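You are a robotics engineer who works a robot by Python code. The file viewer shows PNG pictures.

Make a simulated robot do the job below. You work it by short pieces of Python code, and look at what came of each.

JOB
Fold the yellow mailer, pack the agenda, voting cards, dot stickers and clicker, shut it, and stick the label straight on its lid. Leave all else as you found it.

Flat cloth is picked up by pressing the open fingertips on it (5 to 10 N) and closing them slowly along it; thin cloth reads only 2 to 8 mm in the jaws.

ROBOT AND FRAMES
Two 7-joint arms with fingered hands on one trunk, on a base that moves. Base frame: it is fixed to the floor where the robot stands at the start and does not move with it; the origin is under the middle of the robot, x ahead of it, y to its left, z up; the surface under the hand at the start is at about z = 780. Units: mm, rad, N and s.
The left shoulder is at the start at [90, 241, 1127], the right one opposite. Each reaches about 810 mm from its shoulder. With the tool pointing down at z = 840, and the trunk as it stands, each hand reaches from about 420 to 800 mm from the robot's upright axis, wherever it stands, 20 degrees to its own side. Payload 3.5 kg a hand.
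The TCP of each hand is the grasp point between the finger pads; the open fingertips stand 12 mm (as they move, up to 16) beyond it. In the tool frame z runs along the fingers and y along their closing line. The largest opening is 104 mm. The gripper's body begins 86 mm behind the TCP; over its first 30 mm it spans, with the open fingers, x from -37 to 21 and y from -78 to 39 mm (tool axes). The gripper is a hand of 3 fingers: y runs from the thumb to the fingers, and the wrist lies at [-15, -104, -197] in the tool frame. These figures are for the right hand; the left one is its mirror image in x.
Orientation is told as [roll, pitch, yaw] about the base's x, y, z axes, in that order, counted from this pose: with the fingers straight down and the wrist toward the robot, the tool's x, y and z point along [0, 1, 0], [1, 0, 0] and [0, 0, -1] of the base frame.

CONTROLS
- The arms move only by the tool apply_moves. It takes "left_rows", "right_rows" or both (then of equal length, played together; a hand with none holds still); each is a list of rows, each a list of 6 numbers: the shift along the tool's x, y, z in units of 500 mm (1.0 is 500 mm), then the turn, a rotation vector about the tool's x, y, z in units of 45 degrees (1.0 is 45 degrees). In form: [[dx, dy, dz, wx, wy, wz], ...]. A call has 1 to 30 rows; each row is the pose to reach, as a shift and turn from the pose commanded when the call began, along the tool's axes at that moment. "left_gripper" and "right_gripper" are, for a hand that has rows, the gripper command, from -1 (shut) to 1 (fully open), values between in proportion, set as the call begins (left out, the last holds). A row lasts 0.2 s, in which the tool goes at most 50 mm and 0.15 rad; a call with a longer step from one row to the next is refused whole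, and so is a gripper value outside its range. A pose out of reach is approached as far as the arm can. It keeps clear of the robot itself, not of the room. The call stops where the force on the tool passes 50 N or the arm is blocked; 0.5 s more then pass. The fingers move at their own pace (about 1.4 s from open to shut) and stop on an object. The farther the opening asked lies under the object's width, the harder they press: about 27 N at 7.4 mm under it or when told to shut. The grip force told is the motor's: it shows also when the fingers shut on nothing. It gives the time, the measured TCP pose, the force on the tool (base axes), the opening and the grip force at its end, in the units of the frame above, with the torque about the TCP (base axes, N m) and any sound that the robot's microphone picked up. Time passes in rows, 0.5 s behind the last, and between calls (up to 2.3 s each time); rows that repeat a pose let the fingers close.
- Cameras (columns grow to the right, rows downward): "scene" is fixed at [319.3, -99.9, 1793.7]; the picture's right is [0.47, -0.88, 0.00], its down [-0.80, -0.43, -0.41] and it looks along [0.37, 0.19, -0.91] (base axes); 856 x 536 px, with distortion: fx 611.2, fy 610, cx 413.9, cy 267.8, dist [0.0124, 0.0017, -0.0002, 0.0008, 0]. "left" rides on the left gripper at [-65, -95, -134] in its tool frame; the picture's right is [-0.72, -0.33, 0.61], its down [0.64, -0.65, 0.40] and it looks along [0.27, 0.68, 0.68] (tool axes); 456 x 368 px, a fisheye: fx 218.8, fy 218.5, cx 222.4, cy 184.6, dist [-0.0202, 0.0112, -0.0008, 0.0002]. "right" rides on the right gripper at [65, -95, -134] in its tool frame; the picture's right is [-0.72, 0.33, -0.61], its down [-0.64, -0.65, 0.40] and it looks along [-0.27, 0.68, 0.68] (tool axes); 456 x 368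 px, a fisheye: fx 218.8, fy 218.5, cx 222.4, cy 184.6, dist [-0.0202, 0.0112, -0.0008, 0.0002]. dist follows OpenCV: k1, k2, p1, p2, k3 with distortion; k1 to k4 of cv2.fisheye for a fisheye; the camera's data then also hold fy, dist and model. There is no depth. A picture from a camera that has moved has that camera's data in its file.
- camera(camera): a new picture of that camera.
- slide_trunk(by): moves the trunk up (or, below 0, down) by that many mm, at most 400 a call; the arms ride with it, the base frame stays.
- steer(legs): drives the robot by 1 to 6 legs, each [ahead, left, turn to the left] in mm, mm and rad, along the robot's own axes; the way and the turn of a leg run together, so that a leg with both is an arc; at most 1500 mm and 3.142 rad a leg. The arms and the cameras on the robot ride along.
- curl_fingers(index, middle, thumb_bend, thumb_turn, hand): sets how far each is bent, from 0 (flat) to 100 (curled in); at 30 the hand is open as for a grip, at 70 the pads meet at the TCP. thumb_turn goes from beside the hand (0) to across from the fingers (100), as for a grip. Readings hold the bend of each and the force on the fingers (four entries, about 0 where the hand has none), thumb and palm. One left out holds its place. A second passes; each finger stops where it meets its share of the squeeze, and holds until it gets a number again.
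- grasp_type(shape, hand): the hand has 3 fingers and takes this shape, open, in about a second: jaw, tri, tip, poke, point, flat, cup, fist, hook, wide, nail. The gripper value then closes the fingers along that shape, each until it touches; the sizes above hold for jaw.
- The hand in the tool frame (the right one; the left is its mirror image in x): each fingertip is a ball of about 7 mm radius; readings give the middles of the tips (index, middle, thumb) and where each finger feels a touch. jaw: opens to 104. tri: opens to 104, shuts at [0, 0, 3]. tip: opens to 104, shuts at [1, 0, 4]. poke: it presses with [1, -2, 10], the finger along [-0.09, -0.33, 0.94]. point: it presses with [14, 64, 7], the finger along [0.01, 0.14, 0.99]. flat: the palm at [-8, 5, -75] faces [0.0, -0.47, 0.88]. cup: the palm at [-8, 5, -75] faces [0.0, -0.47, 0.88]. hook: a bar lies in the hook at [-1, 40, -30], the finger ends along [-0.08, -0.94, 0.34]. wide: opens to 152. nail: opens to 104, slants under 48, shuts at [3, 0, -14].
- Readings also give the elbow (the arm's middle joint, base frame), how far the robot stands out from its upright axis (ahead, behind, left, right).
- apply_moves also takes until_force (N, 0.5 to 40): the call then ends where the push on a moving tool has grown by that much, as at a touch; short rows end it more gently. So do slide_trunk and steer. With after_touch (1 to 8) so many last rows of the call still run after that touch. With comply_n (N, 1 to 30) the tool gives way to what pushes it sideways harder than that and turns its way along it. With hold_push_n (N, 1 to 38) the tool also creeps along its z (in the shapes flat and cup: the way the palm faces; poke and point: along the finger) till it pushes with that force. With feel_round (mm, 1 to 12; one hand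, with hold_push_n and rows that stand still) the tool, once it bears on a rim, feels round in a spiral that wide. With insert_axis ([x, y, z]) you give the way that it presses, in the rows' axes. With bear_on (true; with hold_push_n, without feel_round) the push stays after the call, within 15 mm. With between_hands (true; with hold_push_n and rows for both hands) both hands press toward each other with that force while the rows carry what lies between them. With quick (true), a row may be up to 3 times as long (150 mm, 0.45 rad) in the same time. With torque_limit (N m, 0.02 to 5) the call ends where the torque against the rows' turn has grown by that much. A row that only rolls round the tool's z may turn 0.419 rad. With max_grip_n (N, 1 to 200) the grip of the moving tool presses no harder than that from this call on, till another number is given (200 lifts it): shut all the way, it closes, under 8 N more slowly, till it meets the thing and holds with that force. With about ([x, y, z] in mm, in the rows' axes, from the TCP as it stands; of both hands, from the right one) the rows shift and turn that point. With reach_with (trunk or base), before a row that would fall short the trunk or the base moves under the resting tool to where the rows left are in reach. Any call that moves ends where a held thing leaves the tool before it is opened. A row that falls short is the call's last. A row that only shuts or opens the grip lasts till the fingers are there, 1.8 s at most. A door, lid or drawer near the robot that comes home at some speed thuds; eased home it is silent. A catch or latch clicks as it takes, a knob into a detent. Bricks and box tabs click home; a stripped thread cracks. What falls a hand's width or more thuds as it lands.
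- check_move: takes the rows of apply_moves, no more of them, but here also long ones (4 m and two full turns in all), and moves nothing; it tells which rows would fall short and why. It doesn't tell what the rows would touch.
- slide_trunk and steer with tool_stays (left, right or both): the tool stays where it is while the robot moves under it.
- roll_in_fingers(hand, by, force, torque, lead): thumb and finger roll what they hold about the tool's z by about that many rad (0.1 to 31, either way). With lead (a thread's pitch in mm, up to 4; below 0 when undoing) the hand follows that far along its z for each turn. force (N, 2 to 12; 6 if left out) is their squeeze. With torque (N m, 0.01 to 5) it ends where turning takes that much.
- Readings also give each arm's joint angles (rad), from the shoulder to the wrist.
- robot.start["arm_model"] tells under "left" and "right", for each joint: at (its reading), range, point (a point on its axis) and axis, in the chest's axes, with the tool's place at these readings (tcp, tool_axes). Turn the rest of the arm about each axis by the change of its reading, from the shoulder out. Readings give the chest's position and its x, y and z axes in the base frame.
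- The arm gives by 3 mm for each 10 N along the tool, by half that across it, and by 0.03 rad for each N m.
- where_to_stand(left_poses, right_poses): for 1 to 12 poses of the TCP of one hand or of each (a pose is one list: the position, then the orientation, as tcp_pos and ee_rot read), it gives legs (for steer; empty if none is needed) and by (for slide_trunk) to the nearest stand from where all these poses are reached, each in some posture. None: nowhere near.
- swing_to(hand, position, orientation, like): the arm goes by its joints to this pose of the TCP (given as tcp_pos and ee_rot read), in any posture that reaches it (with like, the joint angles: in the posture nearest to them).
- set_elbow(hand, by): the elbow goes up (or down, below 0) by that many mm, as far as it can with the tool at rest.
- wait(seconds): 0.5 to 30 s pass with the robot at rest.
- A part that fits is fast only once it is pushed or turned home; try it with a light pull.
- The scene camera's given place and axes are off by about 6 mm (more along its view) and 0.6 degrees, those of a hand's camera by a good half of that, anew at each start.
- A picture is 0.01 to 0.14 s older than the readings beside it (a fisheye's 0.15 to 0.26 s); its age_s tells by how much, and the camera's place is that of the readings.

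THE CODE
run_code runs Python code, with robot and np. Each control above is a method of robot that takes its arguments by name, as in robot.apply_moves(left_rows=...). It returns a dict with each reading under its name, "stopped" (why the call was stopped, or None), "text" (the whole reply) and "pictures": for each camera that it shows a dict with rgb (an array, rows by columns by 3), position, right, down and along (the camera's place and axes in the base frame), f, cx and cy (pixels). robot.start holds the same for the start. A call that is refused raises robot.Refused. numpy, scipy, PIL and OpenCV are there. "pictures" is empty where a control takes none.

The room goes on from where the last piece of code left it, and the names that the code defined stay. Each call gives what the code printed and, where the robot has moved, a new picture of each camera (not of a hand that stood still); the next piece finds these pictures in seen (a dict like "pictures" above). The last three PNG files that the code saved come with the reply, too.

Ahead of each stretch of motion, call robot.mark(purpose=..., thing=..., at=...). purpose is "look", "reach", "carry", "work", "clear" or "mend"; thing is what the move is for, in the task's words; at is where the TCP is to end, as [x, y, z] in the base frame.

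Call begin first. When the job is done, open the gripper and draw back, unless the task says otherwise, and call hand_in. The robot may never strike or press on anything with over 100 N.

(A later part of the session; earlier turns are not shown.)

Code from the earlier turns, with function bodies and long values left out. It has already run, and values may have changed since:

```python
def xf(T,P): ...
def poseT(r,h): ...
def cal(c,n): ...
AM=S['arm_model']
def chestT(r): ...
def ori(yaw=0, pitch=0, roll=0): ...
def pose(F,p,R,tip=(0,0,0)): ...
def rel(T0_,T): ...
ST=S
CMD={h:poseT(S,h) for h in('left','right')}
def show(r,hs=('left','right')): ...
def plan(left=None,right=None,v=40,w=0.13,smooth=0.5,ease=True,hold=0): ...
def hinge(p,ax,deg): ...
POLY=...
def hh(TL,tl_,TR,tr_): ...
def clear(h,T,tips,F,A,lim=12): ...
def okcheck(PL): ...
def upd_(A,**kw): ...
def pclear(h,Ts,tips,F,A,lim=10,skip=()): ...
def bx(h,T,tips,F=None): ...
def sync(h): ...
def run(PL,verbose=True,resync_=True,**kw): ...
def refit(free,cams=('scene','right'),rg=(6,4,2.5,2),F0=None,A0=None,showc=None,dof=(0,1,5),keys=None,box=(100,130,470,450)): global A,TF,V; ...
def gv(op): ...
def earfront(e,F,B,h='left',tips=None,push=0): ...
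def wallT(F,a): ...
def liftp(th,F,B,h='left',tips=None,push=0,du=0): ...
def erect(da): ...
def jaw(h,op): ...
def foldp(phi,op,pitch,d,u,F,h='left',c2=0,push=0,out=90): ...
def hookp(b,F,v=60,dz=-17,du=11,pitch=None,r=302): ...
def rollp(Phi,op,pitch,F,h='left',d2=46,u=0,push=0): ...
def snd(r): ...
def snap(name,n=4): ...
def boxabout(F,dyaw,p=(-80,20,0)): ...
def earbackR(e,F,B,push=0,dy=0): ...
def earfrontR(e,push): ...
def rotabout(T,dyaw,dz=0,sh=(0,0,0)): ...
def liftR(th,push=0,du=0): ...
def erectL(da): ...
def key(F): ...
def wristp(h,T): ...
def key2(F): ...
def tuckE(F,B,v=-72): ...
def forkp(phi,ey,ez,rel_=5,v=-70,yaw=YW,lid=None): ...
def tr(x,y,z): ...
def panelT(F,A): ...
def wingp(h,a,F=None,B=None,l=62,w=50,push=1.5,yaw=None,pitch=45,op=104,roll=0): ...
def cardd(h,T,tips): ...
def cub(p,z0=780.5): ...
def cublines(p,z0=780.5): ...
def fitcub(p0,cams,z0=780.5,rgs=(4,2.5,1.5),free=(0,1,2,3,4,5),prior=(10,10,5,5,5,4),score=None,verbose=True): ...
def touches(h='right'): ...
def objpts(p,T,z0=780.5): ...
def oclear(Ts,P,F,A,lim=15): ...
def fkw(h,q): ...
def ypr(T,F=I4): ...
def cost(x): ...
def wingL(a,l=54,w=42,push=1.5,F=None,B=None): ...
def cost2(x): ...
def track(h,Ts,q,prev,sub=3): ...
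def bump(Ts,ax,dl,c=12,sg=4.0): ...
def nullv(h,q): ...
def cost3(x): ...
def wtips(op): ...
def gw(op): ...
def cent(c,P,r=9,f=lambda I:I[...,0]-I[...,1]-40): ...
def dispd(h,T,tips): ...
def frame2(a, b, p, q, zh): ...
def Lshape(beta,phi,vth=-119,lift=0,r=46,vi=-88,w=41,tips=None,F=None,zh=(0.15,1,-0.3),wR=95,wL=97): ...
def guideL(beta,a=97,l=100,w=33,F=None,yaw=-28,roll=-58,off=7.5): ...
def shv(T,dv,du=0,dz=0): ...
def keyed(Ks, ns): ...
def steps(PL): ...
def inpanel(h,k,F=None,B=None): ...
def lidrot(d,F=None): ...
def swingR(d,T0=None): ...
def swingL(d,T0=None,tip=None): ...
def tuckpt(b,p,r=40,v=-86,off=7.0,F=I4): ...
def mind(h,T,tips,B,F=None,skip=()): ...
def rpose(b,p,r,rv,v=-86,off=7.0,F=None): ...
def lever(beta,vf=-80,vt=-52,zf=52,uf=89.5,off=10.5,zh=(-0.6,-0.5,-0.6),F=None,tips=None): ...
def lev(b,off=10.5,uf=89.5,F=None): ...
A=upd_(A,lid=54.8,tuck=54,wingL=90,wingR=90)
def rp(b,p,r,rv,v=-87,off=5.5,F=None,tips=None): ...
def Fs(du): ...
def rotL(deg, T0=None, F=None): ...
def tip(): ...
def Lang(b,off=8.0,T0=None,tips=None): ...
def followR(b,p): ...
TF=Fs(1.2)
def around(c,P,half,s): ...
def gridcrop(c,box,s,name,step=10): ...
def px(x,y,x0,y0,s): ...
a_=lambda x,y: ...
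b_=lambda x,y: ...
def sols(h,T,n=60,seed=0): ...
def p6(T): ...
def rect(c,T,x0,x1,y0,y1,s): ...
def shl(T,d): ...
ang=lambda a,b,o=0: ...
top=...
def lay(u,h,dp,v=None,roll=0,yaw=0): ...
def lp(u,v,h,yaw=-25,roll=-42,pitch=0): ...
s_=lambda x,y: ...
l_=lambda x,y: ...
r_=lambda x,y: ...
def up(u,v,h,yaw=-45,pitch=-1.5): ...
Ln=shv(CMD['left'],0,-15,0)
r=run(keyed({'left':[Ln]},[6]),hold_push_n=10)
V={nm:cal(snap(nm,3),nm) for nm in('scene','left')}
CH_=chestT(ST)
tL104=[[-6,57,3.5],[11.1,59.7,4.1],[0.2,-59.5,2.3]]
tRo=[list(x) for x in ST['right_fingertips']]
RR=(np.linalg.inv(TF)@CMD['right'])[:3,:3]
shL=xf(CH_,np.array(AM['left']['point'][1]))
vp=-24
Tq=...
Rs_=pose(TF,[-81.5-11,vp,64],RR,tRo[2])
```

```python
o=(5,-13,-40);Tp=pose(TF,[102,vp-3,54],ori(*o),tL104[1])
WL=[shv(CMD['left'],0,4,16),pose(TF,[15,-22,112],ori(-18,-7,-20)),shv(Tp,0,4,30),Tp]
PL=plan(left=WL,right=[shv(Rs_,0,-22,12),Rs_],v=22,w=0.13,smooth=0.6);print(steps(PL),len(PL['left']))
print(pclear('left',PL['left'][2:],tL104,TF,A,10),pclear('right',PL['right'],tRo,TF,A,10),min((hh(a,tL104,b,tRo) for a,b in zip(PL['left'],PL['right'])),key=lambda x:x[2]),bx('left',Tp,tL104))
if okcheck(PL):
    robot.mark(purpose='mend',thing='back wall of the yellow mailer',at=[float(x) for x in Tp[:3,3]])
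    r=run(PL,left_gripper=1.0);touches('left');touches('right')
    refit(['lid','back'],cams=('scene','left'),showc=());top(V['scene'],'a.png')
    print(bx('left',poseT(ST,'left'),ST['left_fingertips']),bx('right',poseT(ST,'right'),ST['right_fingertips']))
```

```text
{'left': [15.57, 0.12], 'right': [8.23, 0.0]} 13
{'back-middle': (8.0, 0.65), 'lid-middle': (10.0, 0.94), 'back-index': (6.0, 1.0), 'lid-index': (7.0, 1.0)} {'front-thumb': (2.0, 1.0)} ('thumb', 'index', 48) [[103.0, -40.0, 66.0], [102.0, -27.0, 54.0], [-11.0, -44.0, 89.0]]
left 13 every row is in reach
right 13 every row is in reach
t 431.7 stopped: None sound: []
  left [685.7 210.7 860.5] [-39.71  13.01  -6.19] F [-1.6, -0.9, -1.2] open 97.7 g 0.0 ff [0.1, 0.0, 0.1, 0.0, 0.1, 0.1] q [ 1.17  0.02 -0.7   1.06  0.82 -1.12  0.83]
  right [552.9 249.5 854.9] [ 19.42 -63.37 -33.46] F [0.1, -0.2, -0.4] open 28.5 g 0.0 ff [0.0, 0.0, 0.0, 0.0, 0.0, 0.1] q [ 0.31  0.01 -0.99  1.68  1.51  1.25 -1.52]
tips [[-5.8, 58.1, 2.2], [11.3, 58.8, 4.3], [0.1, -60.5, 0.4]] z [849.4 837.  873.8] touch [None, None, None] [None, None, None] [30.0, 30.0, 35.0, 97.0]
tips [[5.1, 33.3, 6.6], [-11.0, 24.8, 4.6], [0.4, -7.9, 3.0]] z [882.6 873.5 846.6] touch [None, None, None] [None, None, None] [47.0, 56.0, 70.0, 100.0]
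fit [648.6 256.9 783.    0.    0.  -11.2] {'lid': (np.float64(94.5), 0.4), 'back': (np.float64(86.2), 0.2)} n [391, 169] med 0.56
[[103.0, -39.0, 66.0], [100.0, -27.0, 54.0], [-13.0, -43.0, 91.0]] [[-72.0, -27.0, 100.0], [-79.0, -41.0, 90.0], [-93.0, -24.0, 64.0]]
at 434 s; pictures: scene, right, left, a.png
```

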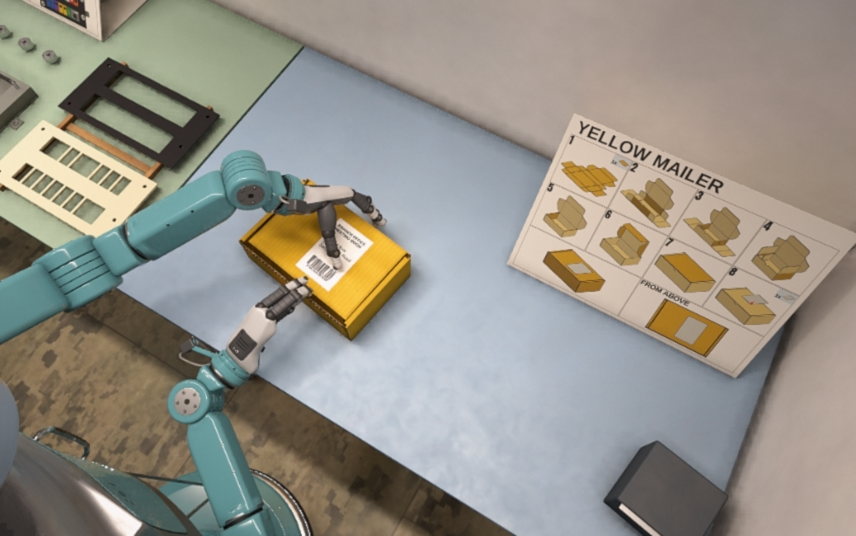

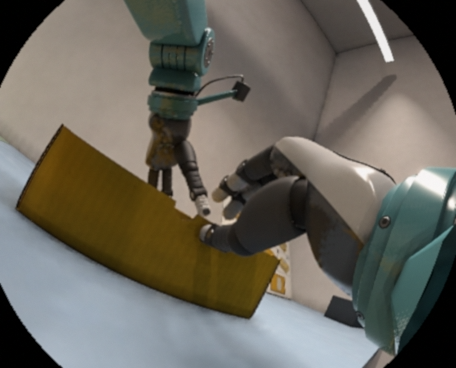

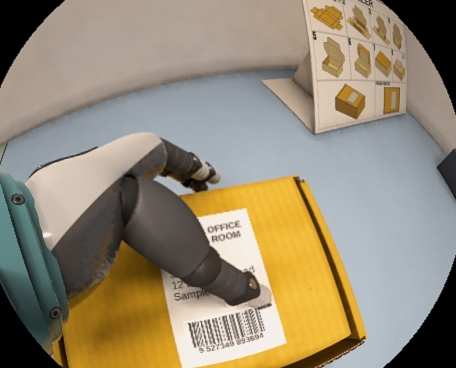

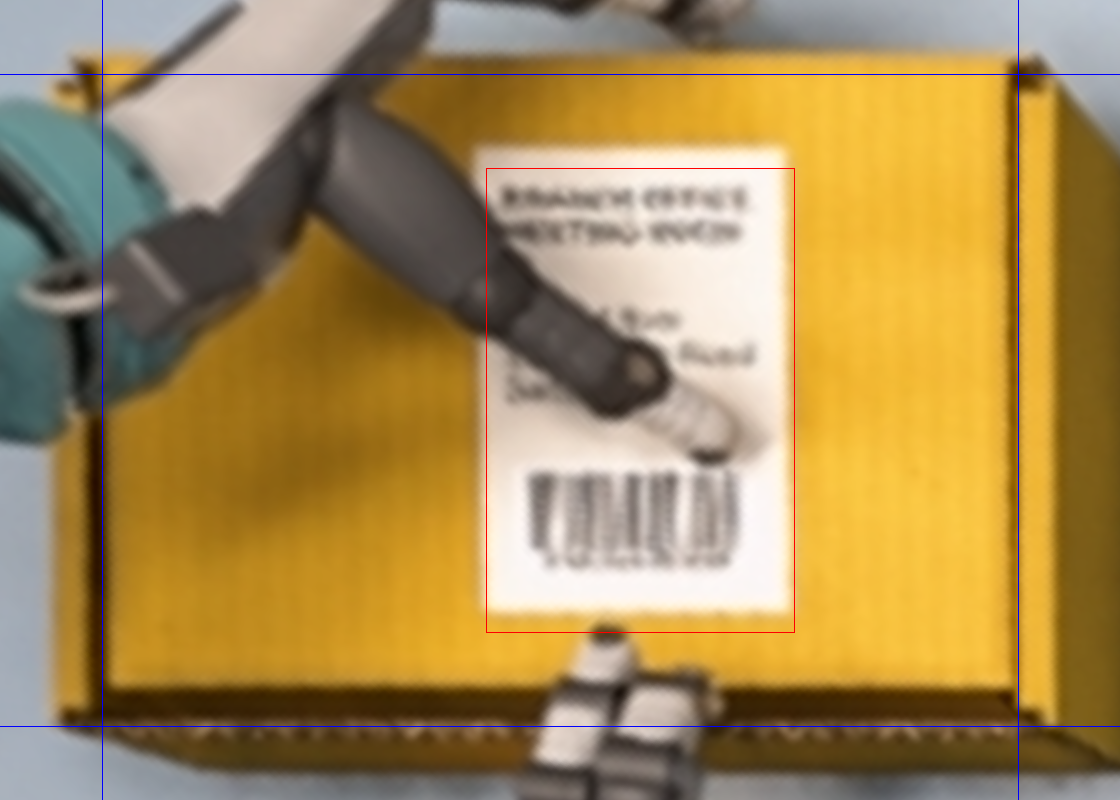

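```python
Ln=shv(CMD['left'],0,-22,0);Rn=shv(CMD['right'],-4,2,0)
PL=keyed({'left':[shv(CMD['left'],0,-6,0),Ln],'right':[Rn,Rn]},[2,8])
robot.mark(purpose='mend',thing='back wall of the yellow mailer',at=[float(x) for x in Ln[:3,3]])
r=run(PL,until_force=10);touches('left');touches('right');print(snd(r))
refit(['lid','back'],cams=('scene','left'),showc=(),A0=upd_(A,back=90,lid=90,tuck=90),F0=Fs(-2));top(V['scene'],'a.png');top(V['left'],'b.png')
print(bx('left',poseT(ST,'left'),ST['left_fingertips']),bx('right',poseT(ST,'right'),ST['right_fingertips']))
```

```text
t 437.0 stopped: None sound: []
  left [666.8 215.1 861.1] [-39.99  12.78  -6.3 ] F [6.2, -2.1, 0.1] open 97.5 g 0.1 ff [3.4, 3.1, 0.0, 0.0, 0.0, 0.0] q [ 1.1   0.07 -0.7   1.22  0.8  -1.17  0.9 ]
  right [552.8 246.5 854. ] [ 19.42 -63.2  -33.23] F [-4.5, 1.4, -0.2] open 28.9 g 2.6 ff [0.0, 0.0, 0.0, 0.0, 4.8, 0.0] q [ 0.3   0.02 -0.98  1.69  1.51  1.24 -1.52]
tips [[-5.8, 58.1, 2.2], [11.0, 60.1, 4.4], [0.1, -60.5, 0.4]] z [850.2 837.6 874.1] touch [[-4.9, 49.4, -5.4], [11.4, 54.8, 5.2], None] [857.3, 838.0, None] [30.0, 29.0, 35.0, 97.0]
tips [[5.1, 33.3, 6.6], [-11.0, 24.8, 4.6], [0.7, -9.7, 3.4]] z [881.7 872.5 844. ] touch [None, None, [3.1, -9.6, 12.0]] [None, None, 840.8] [47.0, 56.0, 69.0, 100.0]
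['t: 437.0']
fit [646.2 257.1 783.    0.    0.  -11.3] {'lid': (np.float64(88.5), 0.3), 'back': (np.float64(92.7), 0.2)} n [383, 161] med 0.51
[[86.0, -38.0, 67.0], [84.0, -27.0, 55.0], [-30.0, -42.0, 91.0]] [[-69.0, -29.0, 99.0], [-76.0, -44.0, 90.0], [-90.0, -26.0, 61.0]]
at 440 s; pictures: scene, right, left, a.png, b.png
```

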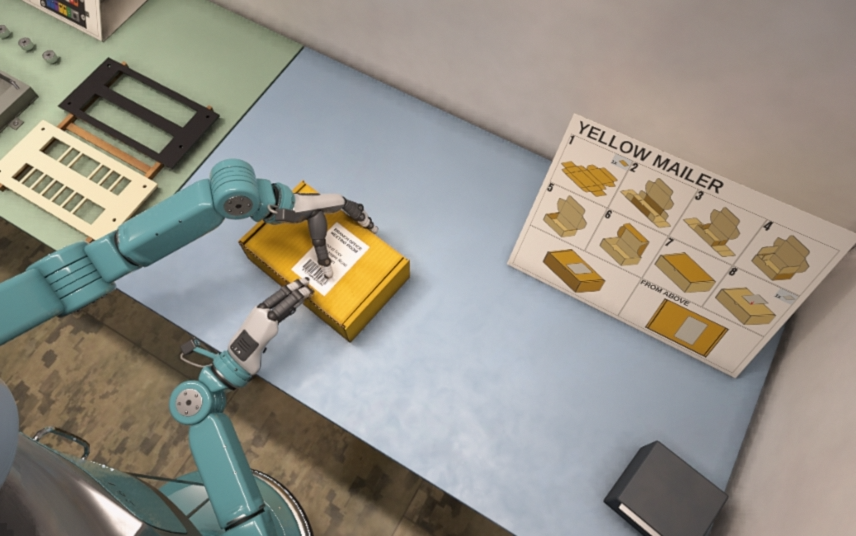

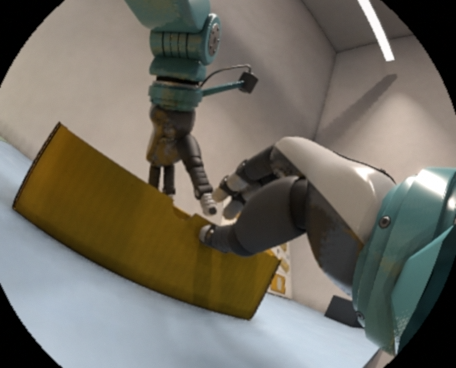

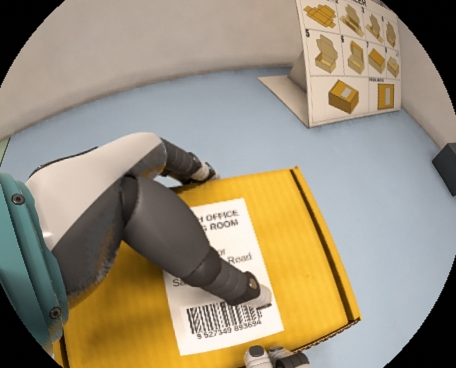

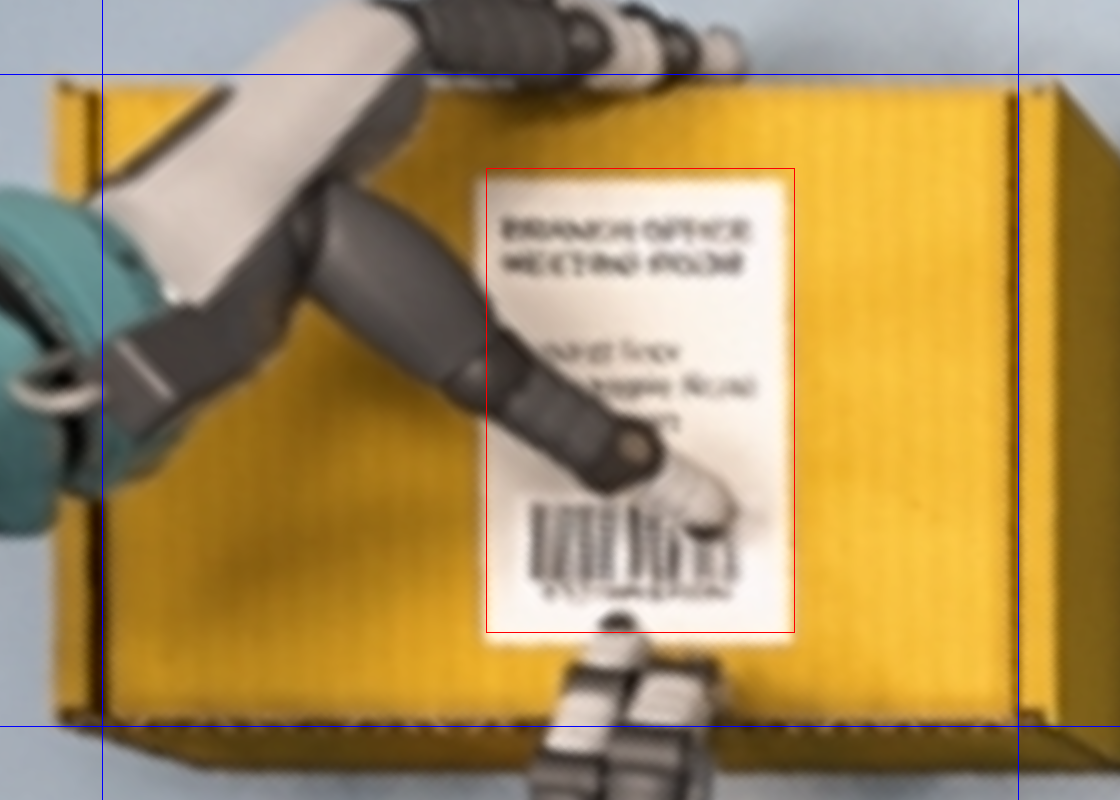

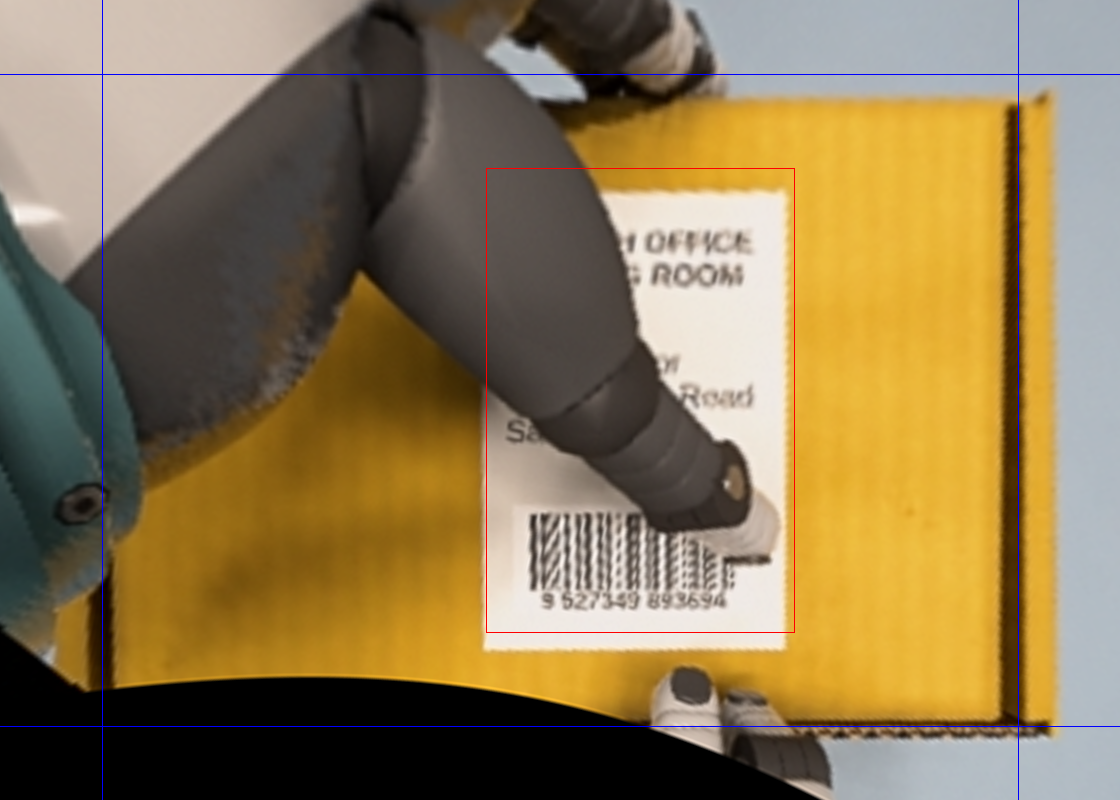

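```python
tLo=[list(x) for x in ST['left_fingertips']]
def th(u,v,z,o=(3,-11,-52)): return pose(TF,[u,v,z],ori(*o),tLo[2])
Lk=[shv(CMD['left'],0,9,0),th(-14,-24,86),th(-14,-22,80.5)]
print([bx('left',T,tLo) for T in Lk],[clear('left',T,tLo,TF,upd_(A,back=90,lid=90),10) for T in Lk[1:]])
PL=keyed({'left':Lk},[2,3,3]);print(steps(PL))
if okcheck(PL):
    robot.mark(purpose='work',thing='label',at=[float(x) for x in Lk[-1][:3,3]])
    r=run(PL);touches('left');show(r,['right']);print(bx('left',poseT(ST,'left'),ST['left_fingertips']))
    S0=cal(snap('scene',4),'scene');top(S0,'a.png')
```

```text
[[[93.0, -39.0, 66.0], [91.0, -27.0, 54.0], [-24.0, -43.0, 91.0]], [[103.0, -23.0, 67.0], [102.0, -14.0, 52.0], [-14.0, -24.0, 86.0]], [[103.0, -21.0, 61.0], [102.0, -12.0, 47.0], [-14.0, -22.0, 81.0]]] [['lid-thumb 4'], ['back-middle1 9', 'lid-thumb -2']]
{'left': [6.72, 0.07]}
left 8 every row is in reach
t 443.6 stopped: None sound: []
  left [686.9 230.7 851.9] [-51.91  11.06  -8.42] F [-0.2, -0.9, 0.6] open 94.7 g 0.1 ff [0.0, 0.1, 0.0, 0.0, 0.3, 0.0] q [ 1.04  0.08 -0.58  1.1   0.99 -1.    0.68]
tips [[-5.8, 58.1, 2.2], [10.9, 59.3, 3.9], [0.1, -60.5, 0.4]] z [843.9 829.7 863.2] touch [None, None, None] [None, None, None] [32.0, 30.0, 35.0, 97.0]
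t 443.6 stopped: None sound: []
  right [555.1 245.9 853.5] [ 19.31 -63.31 -33.4 ] F [-0.9, 0.2, -0.7] open 28.4 g 0.4 ff [0.0, 0.1, 0.0, 0.0, 0.8, 0.1] q [ 0.31  0.02 -0.98  1.69  1.51  1.24 -1.52]
[[103.0, -20.0, 61.0], [101.0, -11.0, 47.0], [-14.0, -21.0, 80.0]]
at 445 s; pictures: scene, left, a.png
```

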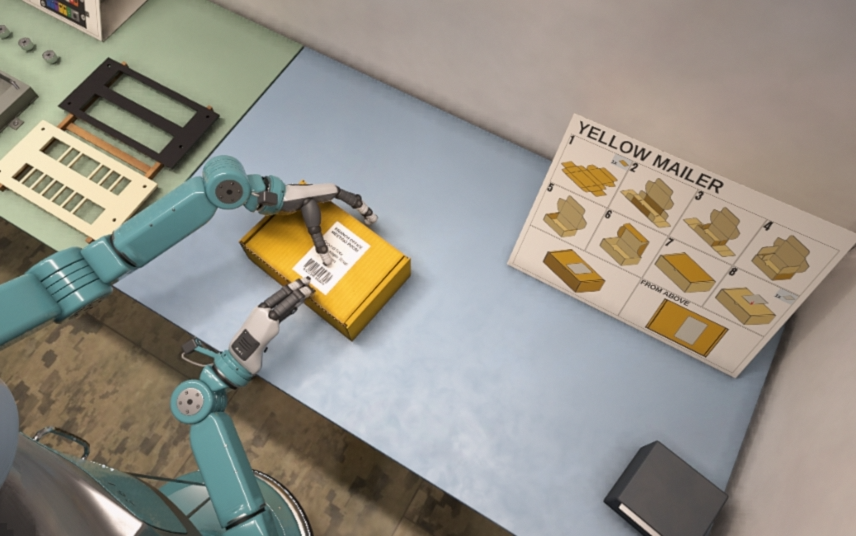

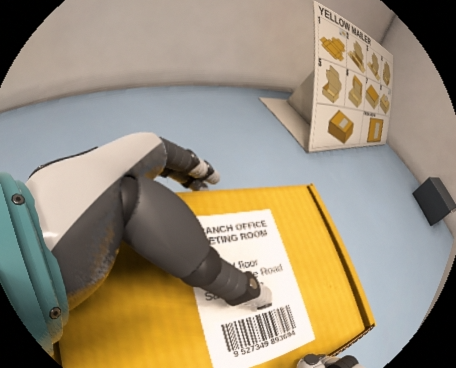

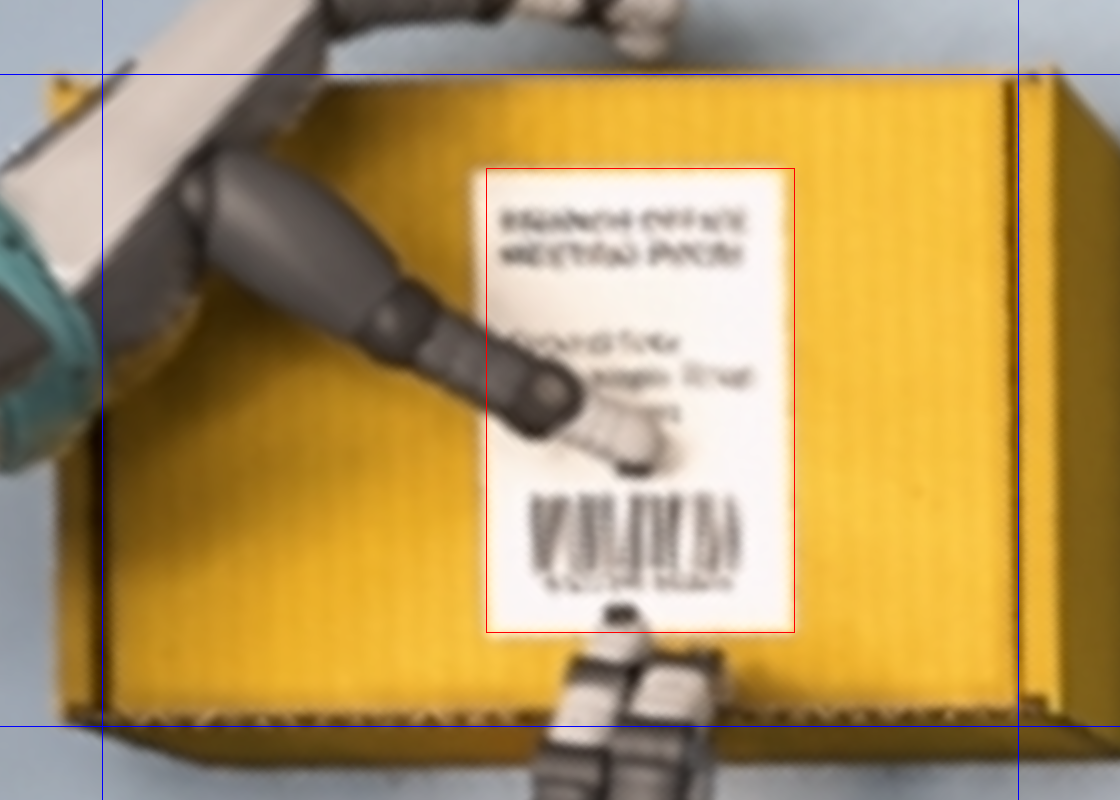

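```python
L1=shv(CMD['left'],0.5,0,-2.5);L2=shv(L1,0,-9,0)
robot.mark(purpose='work',thing='label',at=[float(x) for x in L2[:3,3]])
r=run(keyed({'left':[L1,L2,L2]},[2,4,2]));touches('left');show(r,['right']);print(bx('left',poseT(ST,'left'),ST['left_fingertips']),snd(r))
S1=cal(snap('scene',4),'scene');top(S1,'a.png')
```

```text
t 447.6 stopped: None sound: []
  left [677.8 232.9 850.5] [-51.97  11.4   -8.37] F [-0.6, 0.7, 3.3] open 91.6 g 0.1 ff [0.1, 0.0, 0.1, 0.1, 3.8, 0.0] q [ 1.02  0.12 -0.61  1.16  0.99 -1.    0.73]
tips [[-5.8, 58.1, 2.2], [10.9, 59.3, 3.9], [-0.9, -58.3, 0.5]] z [842.2 828.  862.4] touch [None, None, [3.5, -62.5, 7.3]] [None, None, 855.7] [32.0, 30.0, 38.0, 96.0]
t 447.6 stopped: None sound: []
  right [554.8 245.9 853.5] [ 19.31 -63.37 -33.35] F [-0.4, 0.3, -0.6] open 28.3 g 0.1 ff [0.0, 0.1, 0.0, 0.0, 0.2, 0.1] q [ 0.31  0.02 -0.98  1.69  1.51  1.24 -1.52]
[[94.0, -20.0, 59.0], [91.0, -11.0, 45.0], [-21.0, -21.0, 79.0]] ['t: 447.6']
at 449 s; pictures: scene, left, a.png
```

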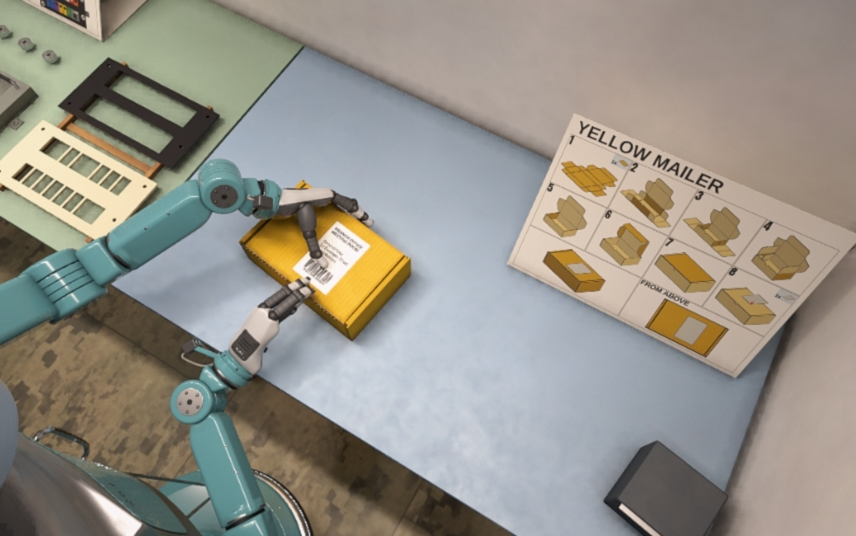

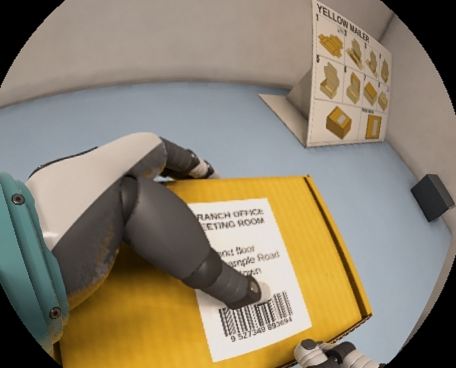

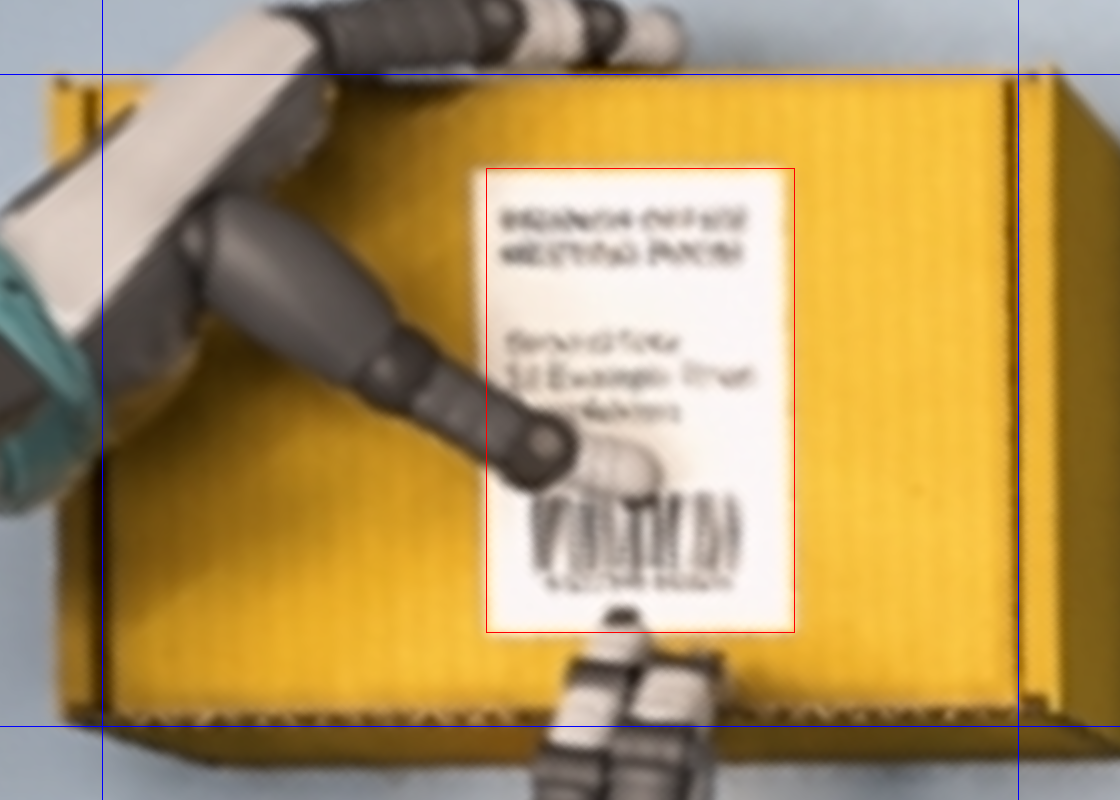

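```python
tLo=[list(x) for x in ST['left_fingertips']];c_=xf(CMD['left'],tLo[2])
L1=shv(hinge(c_,TF[:3,0],-12)@CMD['left'],0,1,0);L2=shv(L1,7,0,0)
print(ypr(L1,TF),bx('left',L2,tLo),clear('left',L2,tLo,TF,upd_(A,back=90,lid=90),12))
PL=keyed({'left':[L1,L2,L2]},[3,4,2])
if okcheck(PL):
    robot.mark(purpose='work',thing='label',at=[float(x) for x in L2[:3,3]])
    r=run(PL);touches('left');show(r,['right']);print(bx('left',poseT(ST,'left'),ST['left_fingertips']),snd(r))
    S2=cal(snap('scene',4),'scene');top(S2,'a.png')
```

```text
[1.0, -11.0, -64.0] [[95.0, -18.0, 59.0], [93.0, -12.0, 43.0], [-20.0, -15.0, 78.0]] ['back-middle1 -7', 'lid-middle1 -5']
left 9 every row is in reach
t 453.5 stopped: None sound: []
  left [680.3 234.8 852.1] [-64.11  11.29 -10.89] F [0.2, -3.1, 5.4] open 89.2 g 0.1 ff [0.1, 2.8, 0.1, 0.0, 3.1, 0.0] q [ 0.96  0.1  -0.5   1.07  1.21 -0.93  0.54]
tips [[-5.8, 58.1, 2.2], [11.0, 59.3, 2.8], [-1.1, -56.1, 1.4]] z [844.9 829.6 863.5] touch [None, [16.4, 39.7, -62.9], [5.4, -57.8, 7.1]] [None, 856.8, 855.6] [32.0, 30.0, 38.0, 97.0]
t 453.5 stopped: None sound: []
  right [554.8 245.7 853.7] [ 19.31 -63.37 -33.35] F [0.1, -0.3, -0.8] open 28.3 g 0.0 ff [0.0, 0.1, 0.0, 0.2, 0.0, 0.0] q [ 0.31  0.02 -0.98  1.69  1.51  1.24 -1.52]
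[[96.0, -19.0, 62.0], [94.0, -12.0, 47.0], [-17.0, -17.0, 80.0]] ['t: 453.5']
at 455 s; pictures: scene, left, a.png
```

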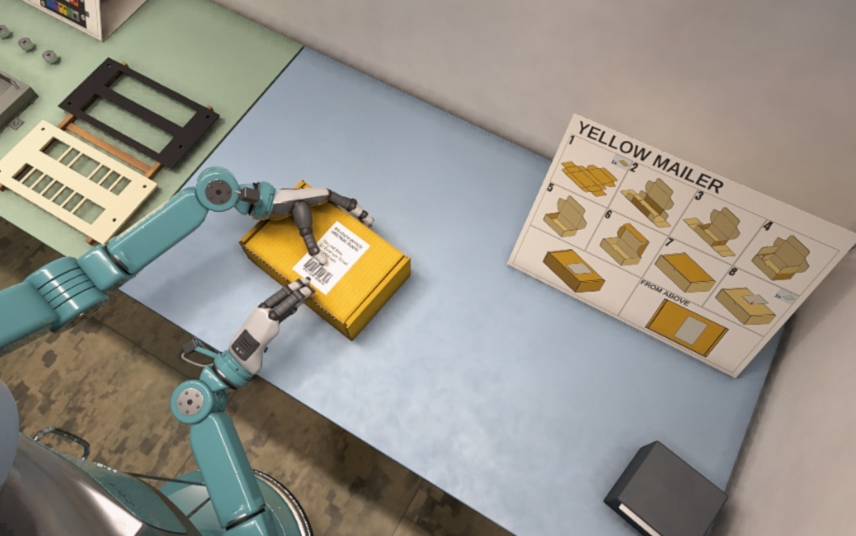

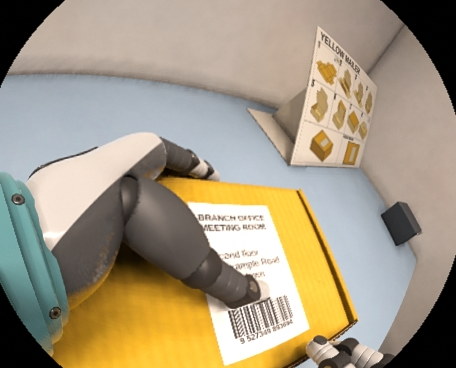

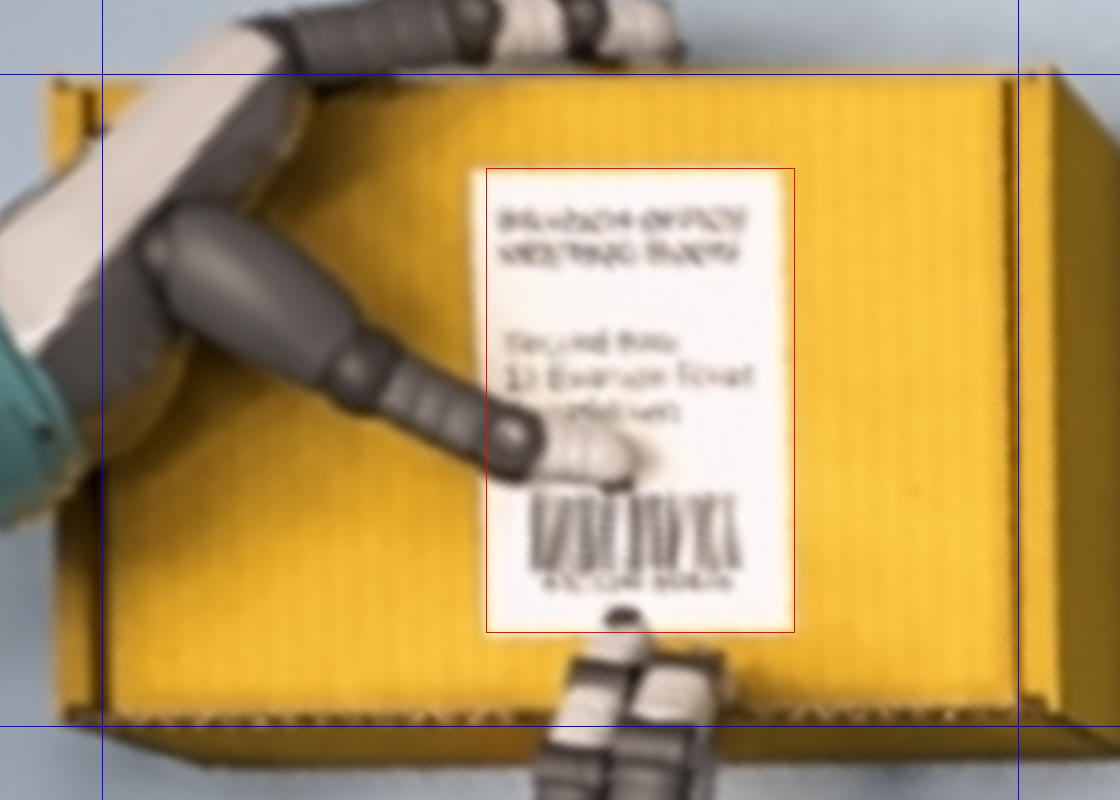

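```python
sync('left');sync('right')
refit(['lid','back'],cams=('scene','left'),showc=(),A0=upd_(A,back=90,lid=90,tuck=90))
Lu=pose(TF,[44,-10,112],ori(-10,-7,-44));Rrest=shv(CMD['right'],-110,-62,70)
PL=plan(left=[shv(CMD['left'],0,2,16),Lu],right=[shv(CMD['right'],-4,-25,6),Rrest],v=26,w=0.12,smooth=0.5);print(steps(PL),len(PL['left']),pclear('left',PL['left'][1:],tLo,TF,A,8),pclear('right',PL['right'][1:],tRo,TF,A,8),bx('left',Lu,tLo))
C0=CMD['left'];CMD['left']=Lu;PL2=plan(left=[up(40,-3,16),up(40,-3,1)],v=14,w=0.12,smooth=0.5);CMD['left']=C0
print(len(PL2['left']),[round(xf(T,np.array(jaw('left',max(6,104-15*i))))[:,2].min()-857.3) for i,T in enumerate(PL2['left'])])
if okcheck(PL):
    robot.mark(purpose='reach',thing='label',at=[float(x) for x in up(40,-3,1)[:3,3]])
    r=run(PL)
    if okcheck(PL2): r=run(PL2,left_gripper=gv(6));touches('left')
    S2=cal(snap('scene',3),'scene');top(S2,'a.png')
```

```text
fit [648.2 256.8 783.    0.    0.  -10.5] {'lid': (np.float64(87.7), 0.3), 'back': (np.float64(92.6), 0.2)} n [392, 155] med 1.06
{'left': [11.25, 0.08], 'right': [25.88, 0.0]} 7 {} {} [[100.0, -26.0, 107.0], [102.0, -15.0, 94.0], [-13.0, -1.0, 119.0]]
11 [21, 23, 24, 25, 25, 26, 26, 26, 24, 17, 10]
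left 7 every row is in reach
right 7 every row is in reach
t 462.5 stopped: None sound: []
  left [689.3 240.4 893.8] [-44.12   6.82 -20.63] F [1.1, 0.0, 0.2] open 96.4 g 0.0 ff [0.0, 0.0, 0.1, 0.0, 0.0, 0.1] q [ 1.22  0.09 -0.63  0.99  1.13 -1.14  0.42]
  right [471.5 147.6 924.8] [ 19.42 -63.31 -33.23] F [-0.8, -0.2, 0.3] open 28.3 g 0.0 ff [0.1, 0.0, 0.1, 0.1, 0.0, 0.0] q [ 0.08  0.33 -0.94  2.31  1.59  1.23 -1.77]
left 11 every row is in reach
t 467.0 stopped: None sound: []
  left [687.4 246.7 871.6] [ -0.06   1.55 -55.52] F [0.0, 0.5, 0.0] open 4.9 g 0.0 ff [0.0, 0.0, 0.0, 0.1, 0.0, 0.1] q [ 1.37  0.03 -0.9   0.97  0.99 -1.21 -0.23]
tips [[-6.2, 9.8, 4.1], [11.3, 10.2, 4.1], [-0.2, -12.1, 3.6]] z [867.2 867.2 868.3] touch [None, None, None] [None, None, None] [68.0, 68.0, 68.0, 100.0]
at 467 s; pictures: scene, right, left, a.png
```

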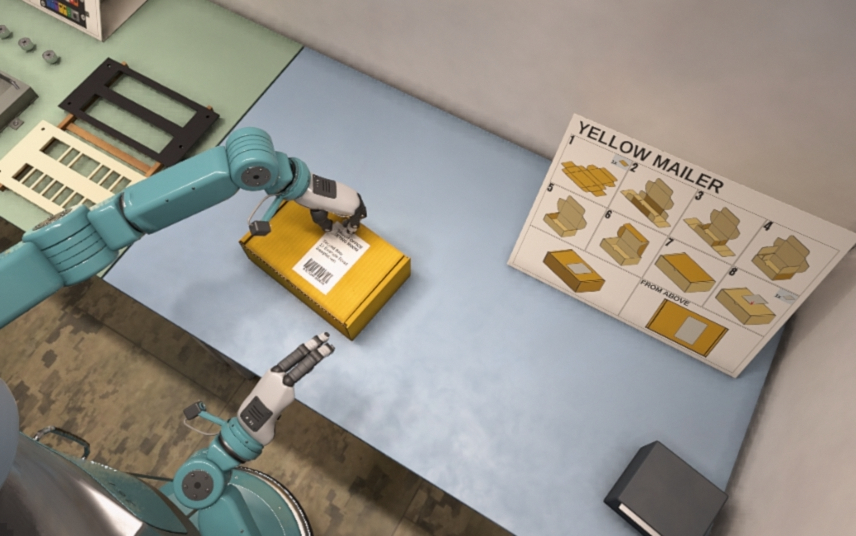

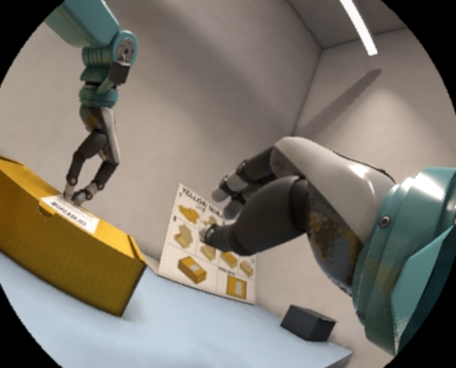

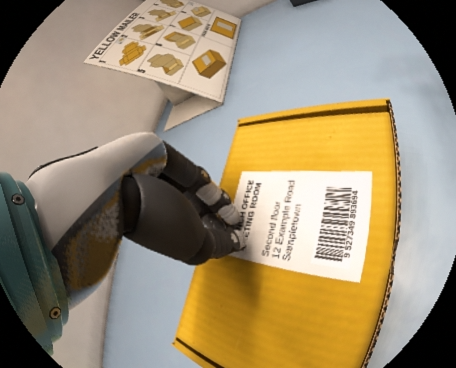

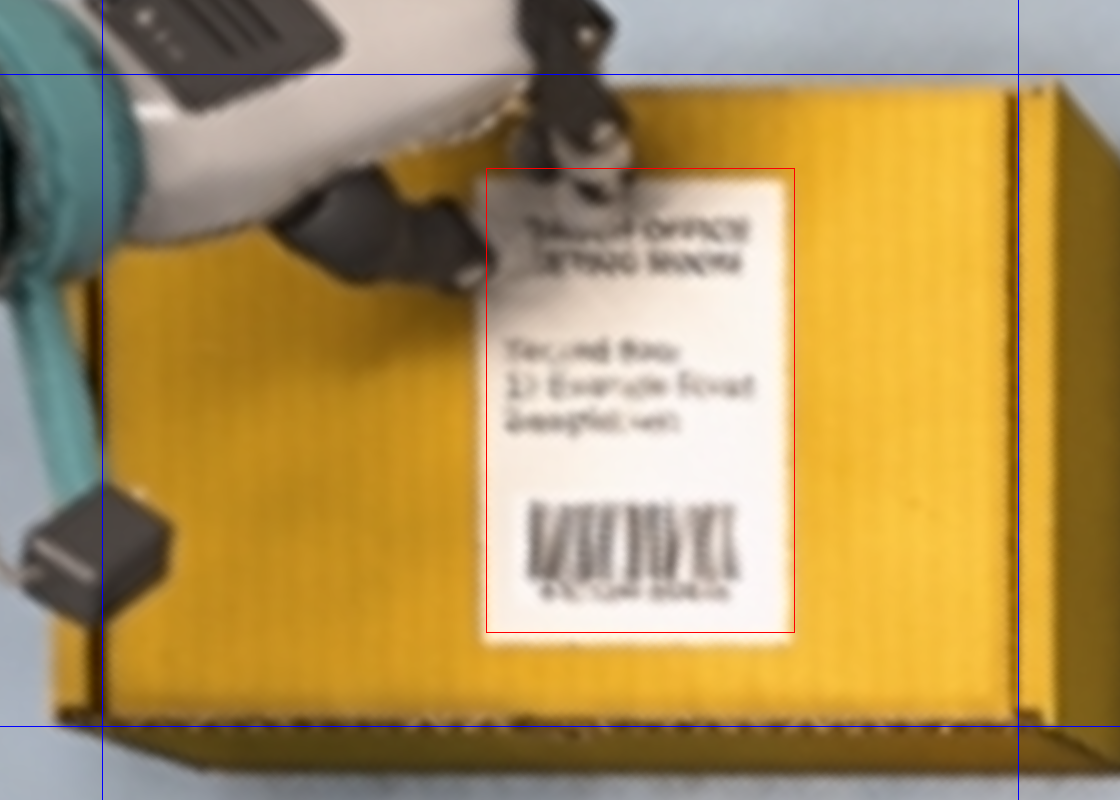

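```python
C=CMD['left'];PL=keyed({'left':[C,shv(C,0,-4,0),shv(C,0,-86,0),shv(C,0,-86,0)]},[4,1,10,1])
robot.mark(purpose='work',thing='label',at=[float(x) for x in PL['left'][-1][:3,3]])
r=run(PL,hold_push_n=12);touches('left');print(snd(r),bx('left',poseT(ST,'left'),ST['left_fingertips']))
V={nm:cal(snap(nm,3),nm) for nm in('scene','left')};top(V['scene'],'a.png')
```

```text
t 470.7 stopped: None sound: []
  left [605.  261.6 865.7] [  0.23   0.63 -55.46] F [3.5, -0.2, 11.4] open 7.0 g 0.0 ff [9.8, 1.5, 0.1, 0.0, 0.0, 0.0] q [ 1.18  0.23 -0.92  1.54  0.89 -1.34  0.05]
tips [[-6.3, 9.2, 4.3], [11.3, 10.2, 4.1], [-0.2, -12.1, 3.6]] z [861.3 861.5 862.2] touch [[-2.4, 11.1, 12.4], [9.9, 6.9, 12.1], None] [853.2, 853.6, None] [68.0, 68.0, 67.0, 100.0]
['t: 470.7'] [[-41.0, -14.0, 78.0], [-28.0, -2.0, 79.0], [-52.0, 5.0, 79.0]]
at 471 s; pictures: scene, left, a.png
```

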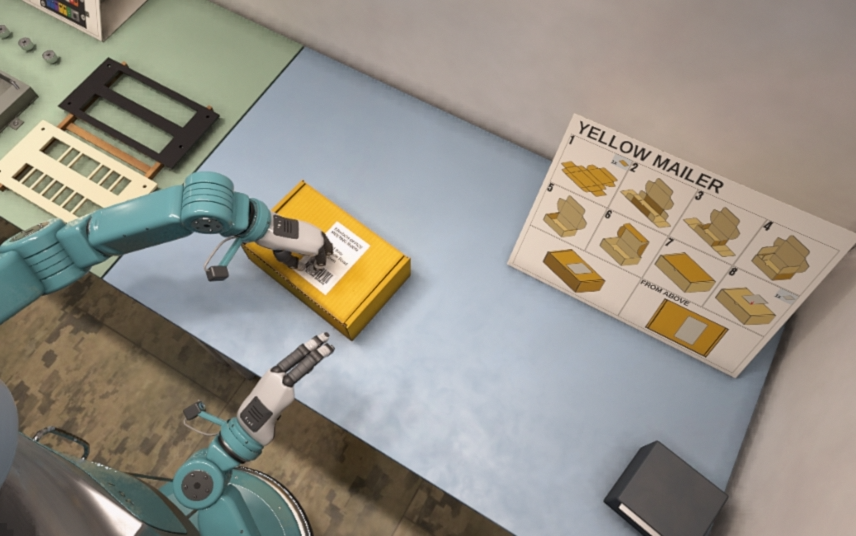

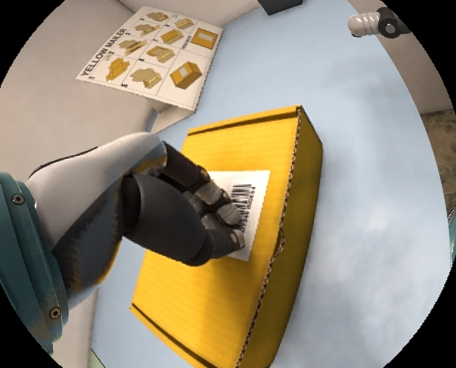

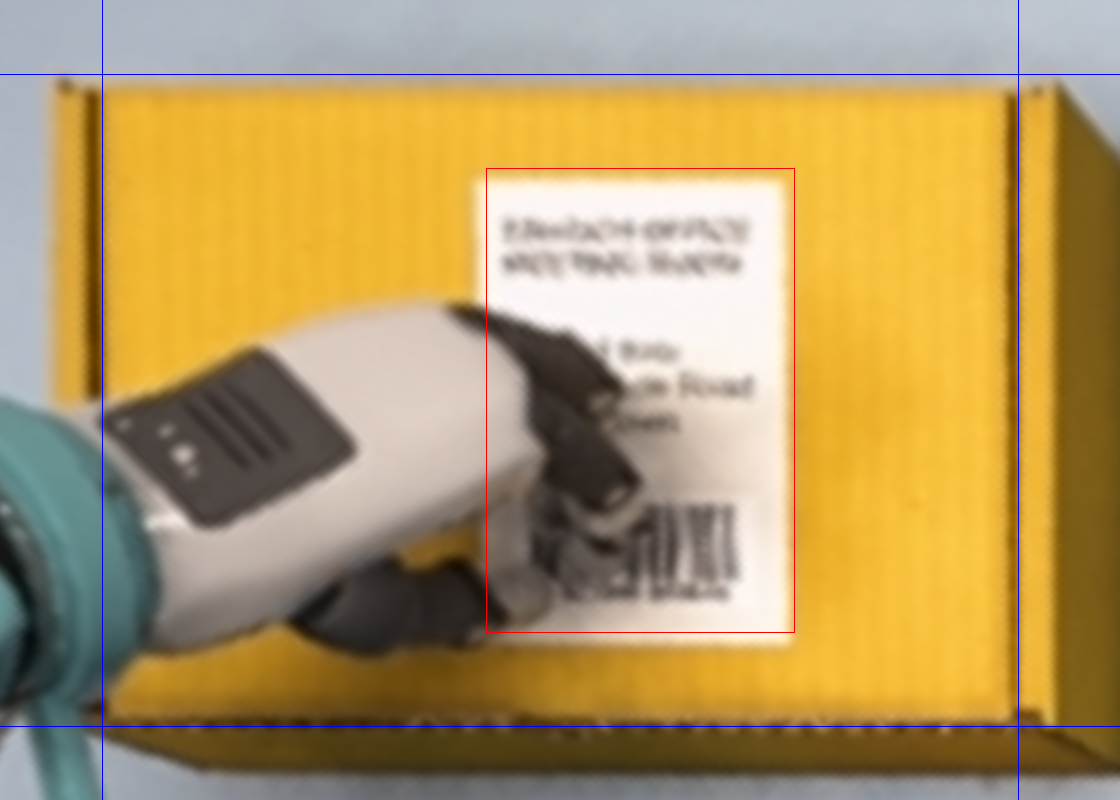

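```python
sync('left')
PL=plan(left=[shv(CMD['left'],0,0,11),up(20,-30,7),up(39,-34,0)],v=20,smooth=0.5)
robot.mark(purpose='work',thing='label',at=[float(x) for x in up(-47,-34,0)[:3,3]])
if okcheck(PL):
    r=run(PL)
    C=CMD['left'];PL=keyed({'left':[C,shv(C,0,-4,0),shv(C,0,-86,0),shv(C,0,-86,0)]},[4,1,10,1])
    r=run(PL,hold_push_n=12);touches('left');print(snd(r),bx('left',poseT(ST,'left'),ST['left_fingertips']))
    V={nm:cal(snap(nm,3),nm) for nm in('scene','left')};top(V['scene'],'a.png')
```

```text
left 7 every row is in reach
t 472.6 stopped: None sound: []
  left [681.8 215.7 870.8] [ -0.17   1.49 -55.46] F [-0.2, 0.8, 0.4] open 7.2 g 0.0 ff [0.6, 0.1, 0.1, 0.1, 0.0, 0.0] q [ 1.39 -0.04 -0.93  0.9   0.98 -1.18 -0.2 ]
t 476.1 stopped: None sound: []
  left [598.4 229.6 866.7] [  0.06   0.63 -55.46] F [3.0, -0.1, 11.8] open 6.2 g 0.0 ff [10.5, 1.4, 0.0, 0.0, 0.0, 0.0] q [ 1.2   0.15 -0.96  1.49  0.86 -1.32  0.1 ]
tips [[-4.5, 8.5, 4.2], [11.3, 10.2, 4.1], [0.9, -10.4, 3.2]] z [862.4 862.5 863.6] touch [[-9.3, 9.9, 11.9], [14.4, 6.8, 12.0], None] [854.7, 854.6, None] [68.0, 68.0, 67.0, 100.0]
['t: 476.1'] [[-41.0, -45.0, 79.0], [-29.0, -35.0, 79.0], [-51.0, -28.0, 81.0]]
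at 476 s; pictures: scene, left, a.png
```

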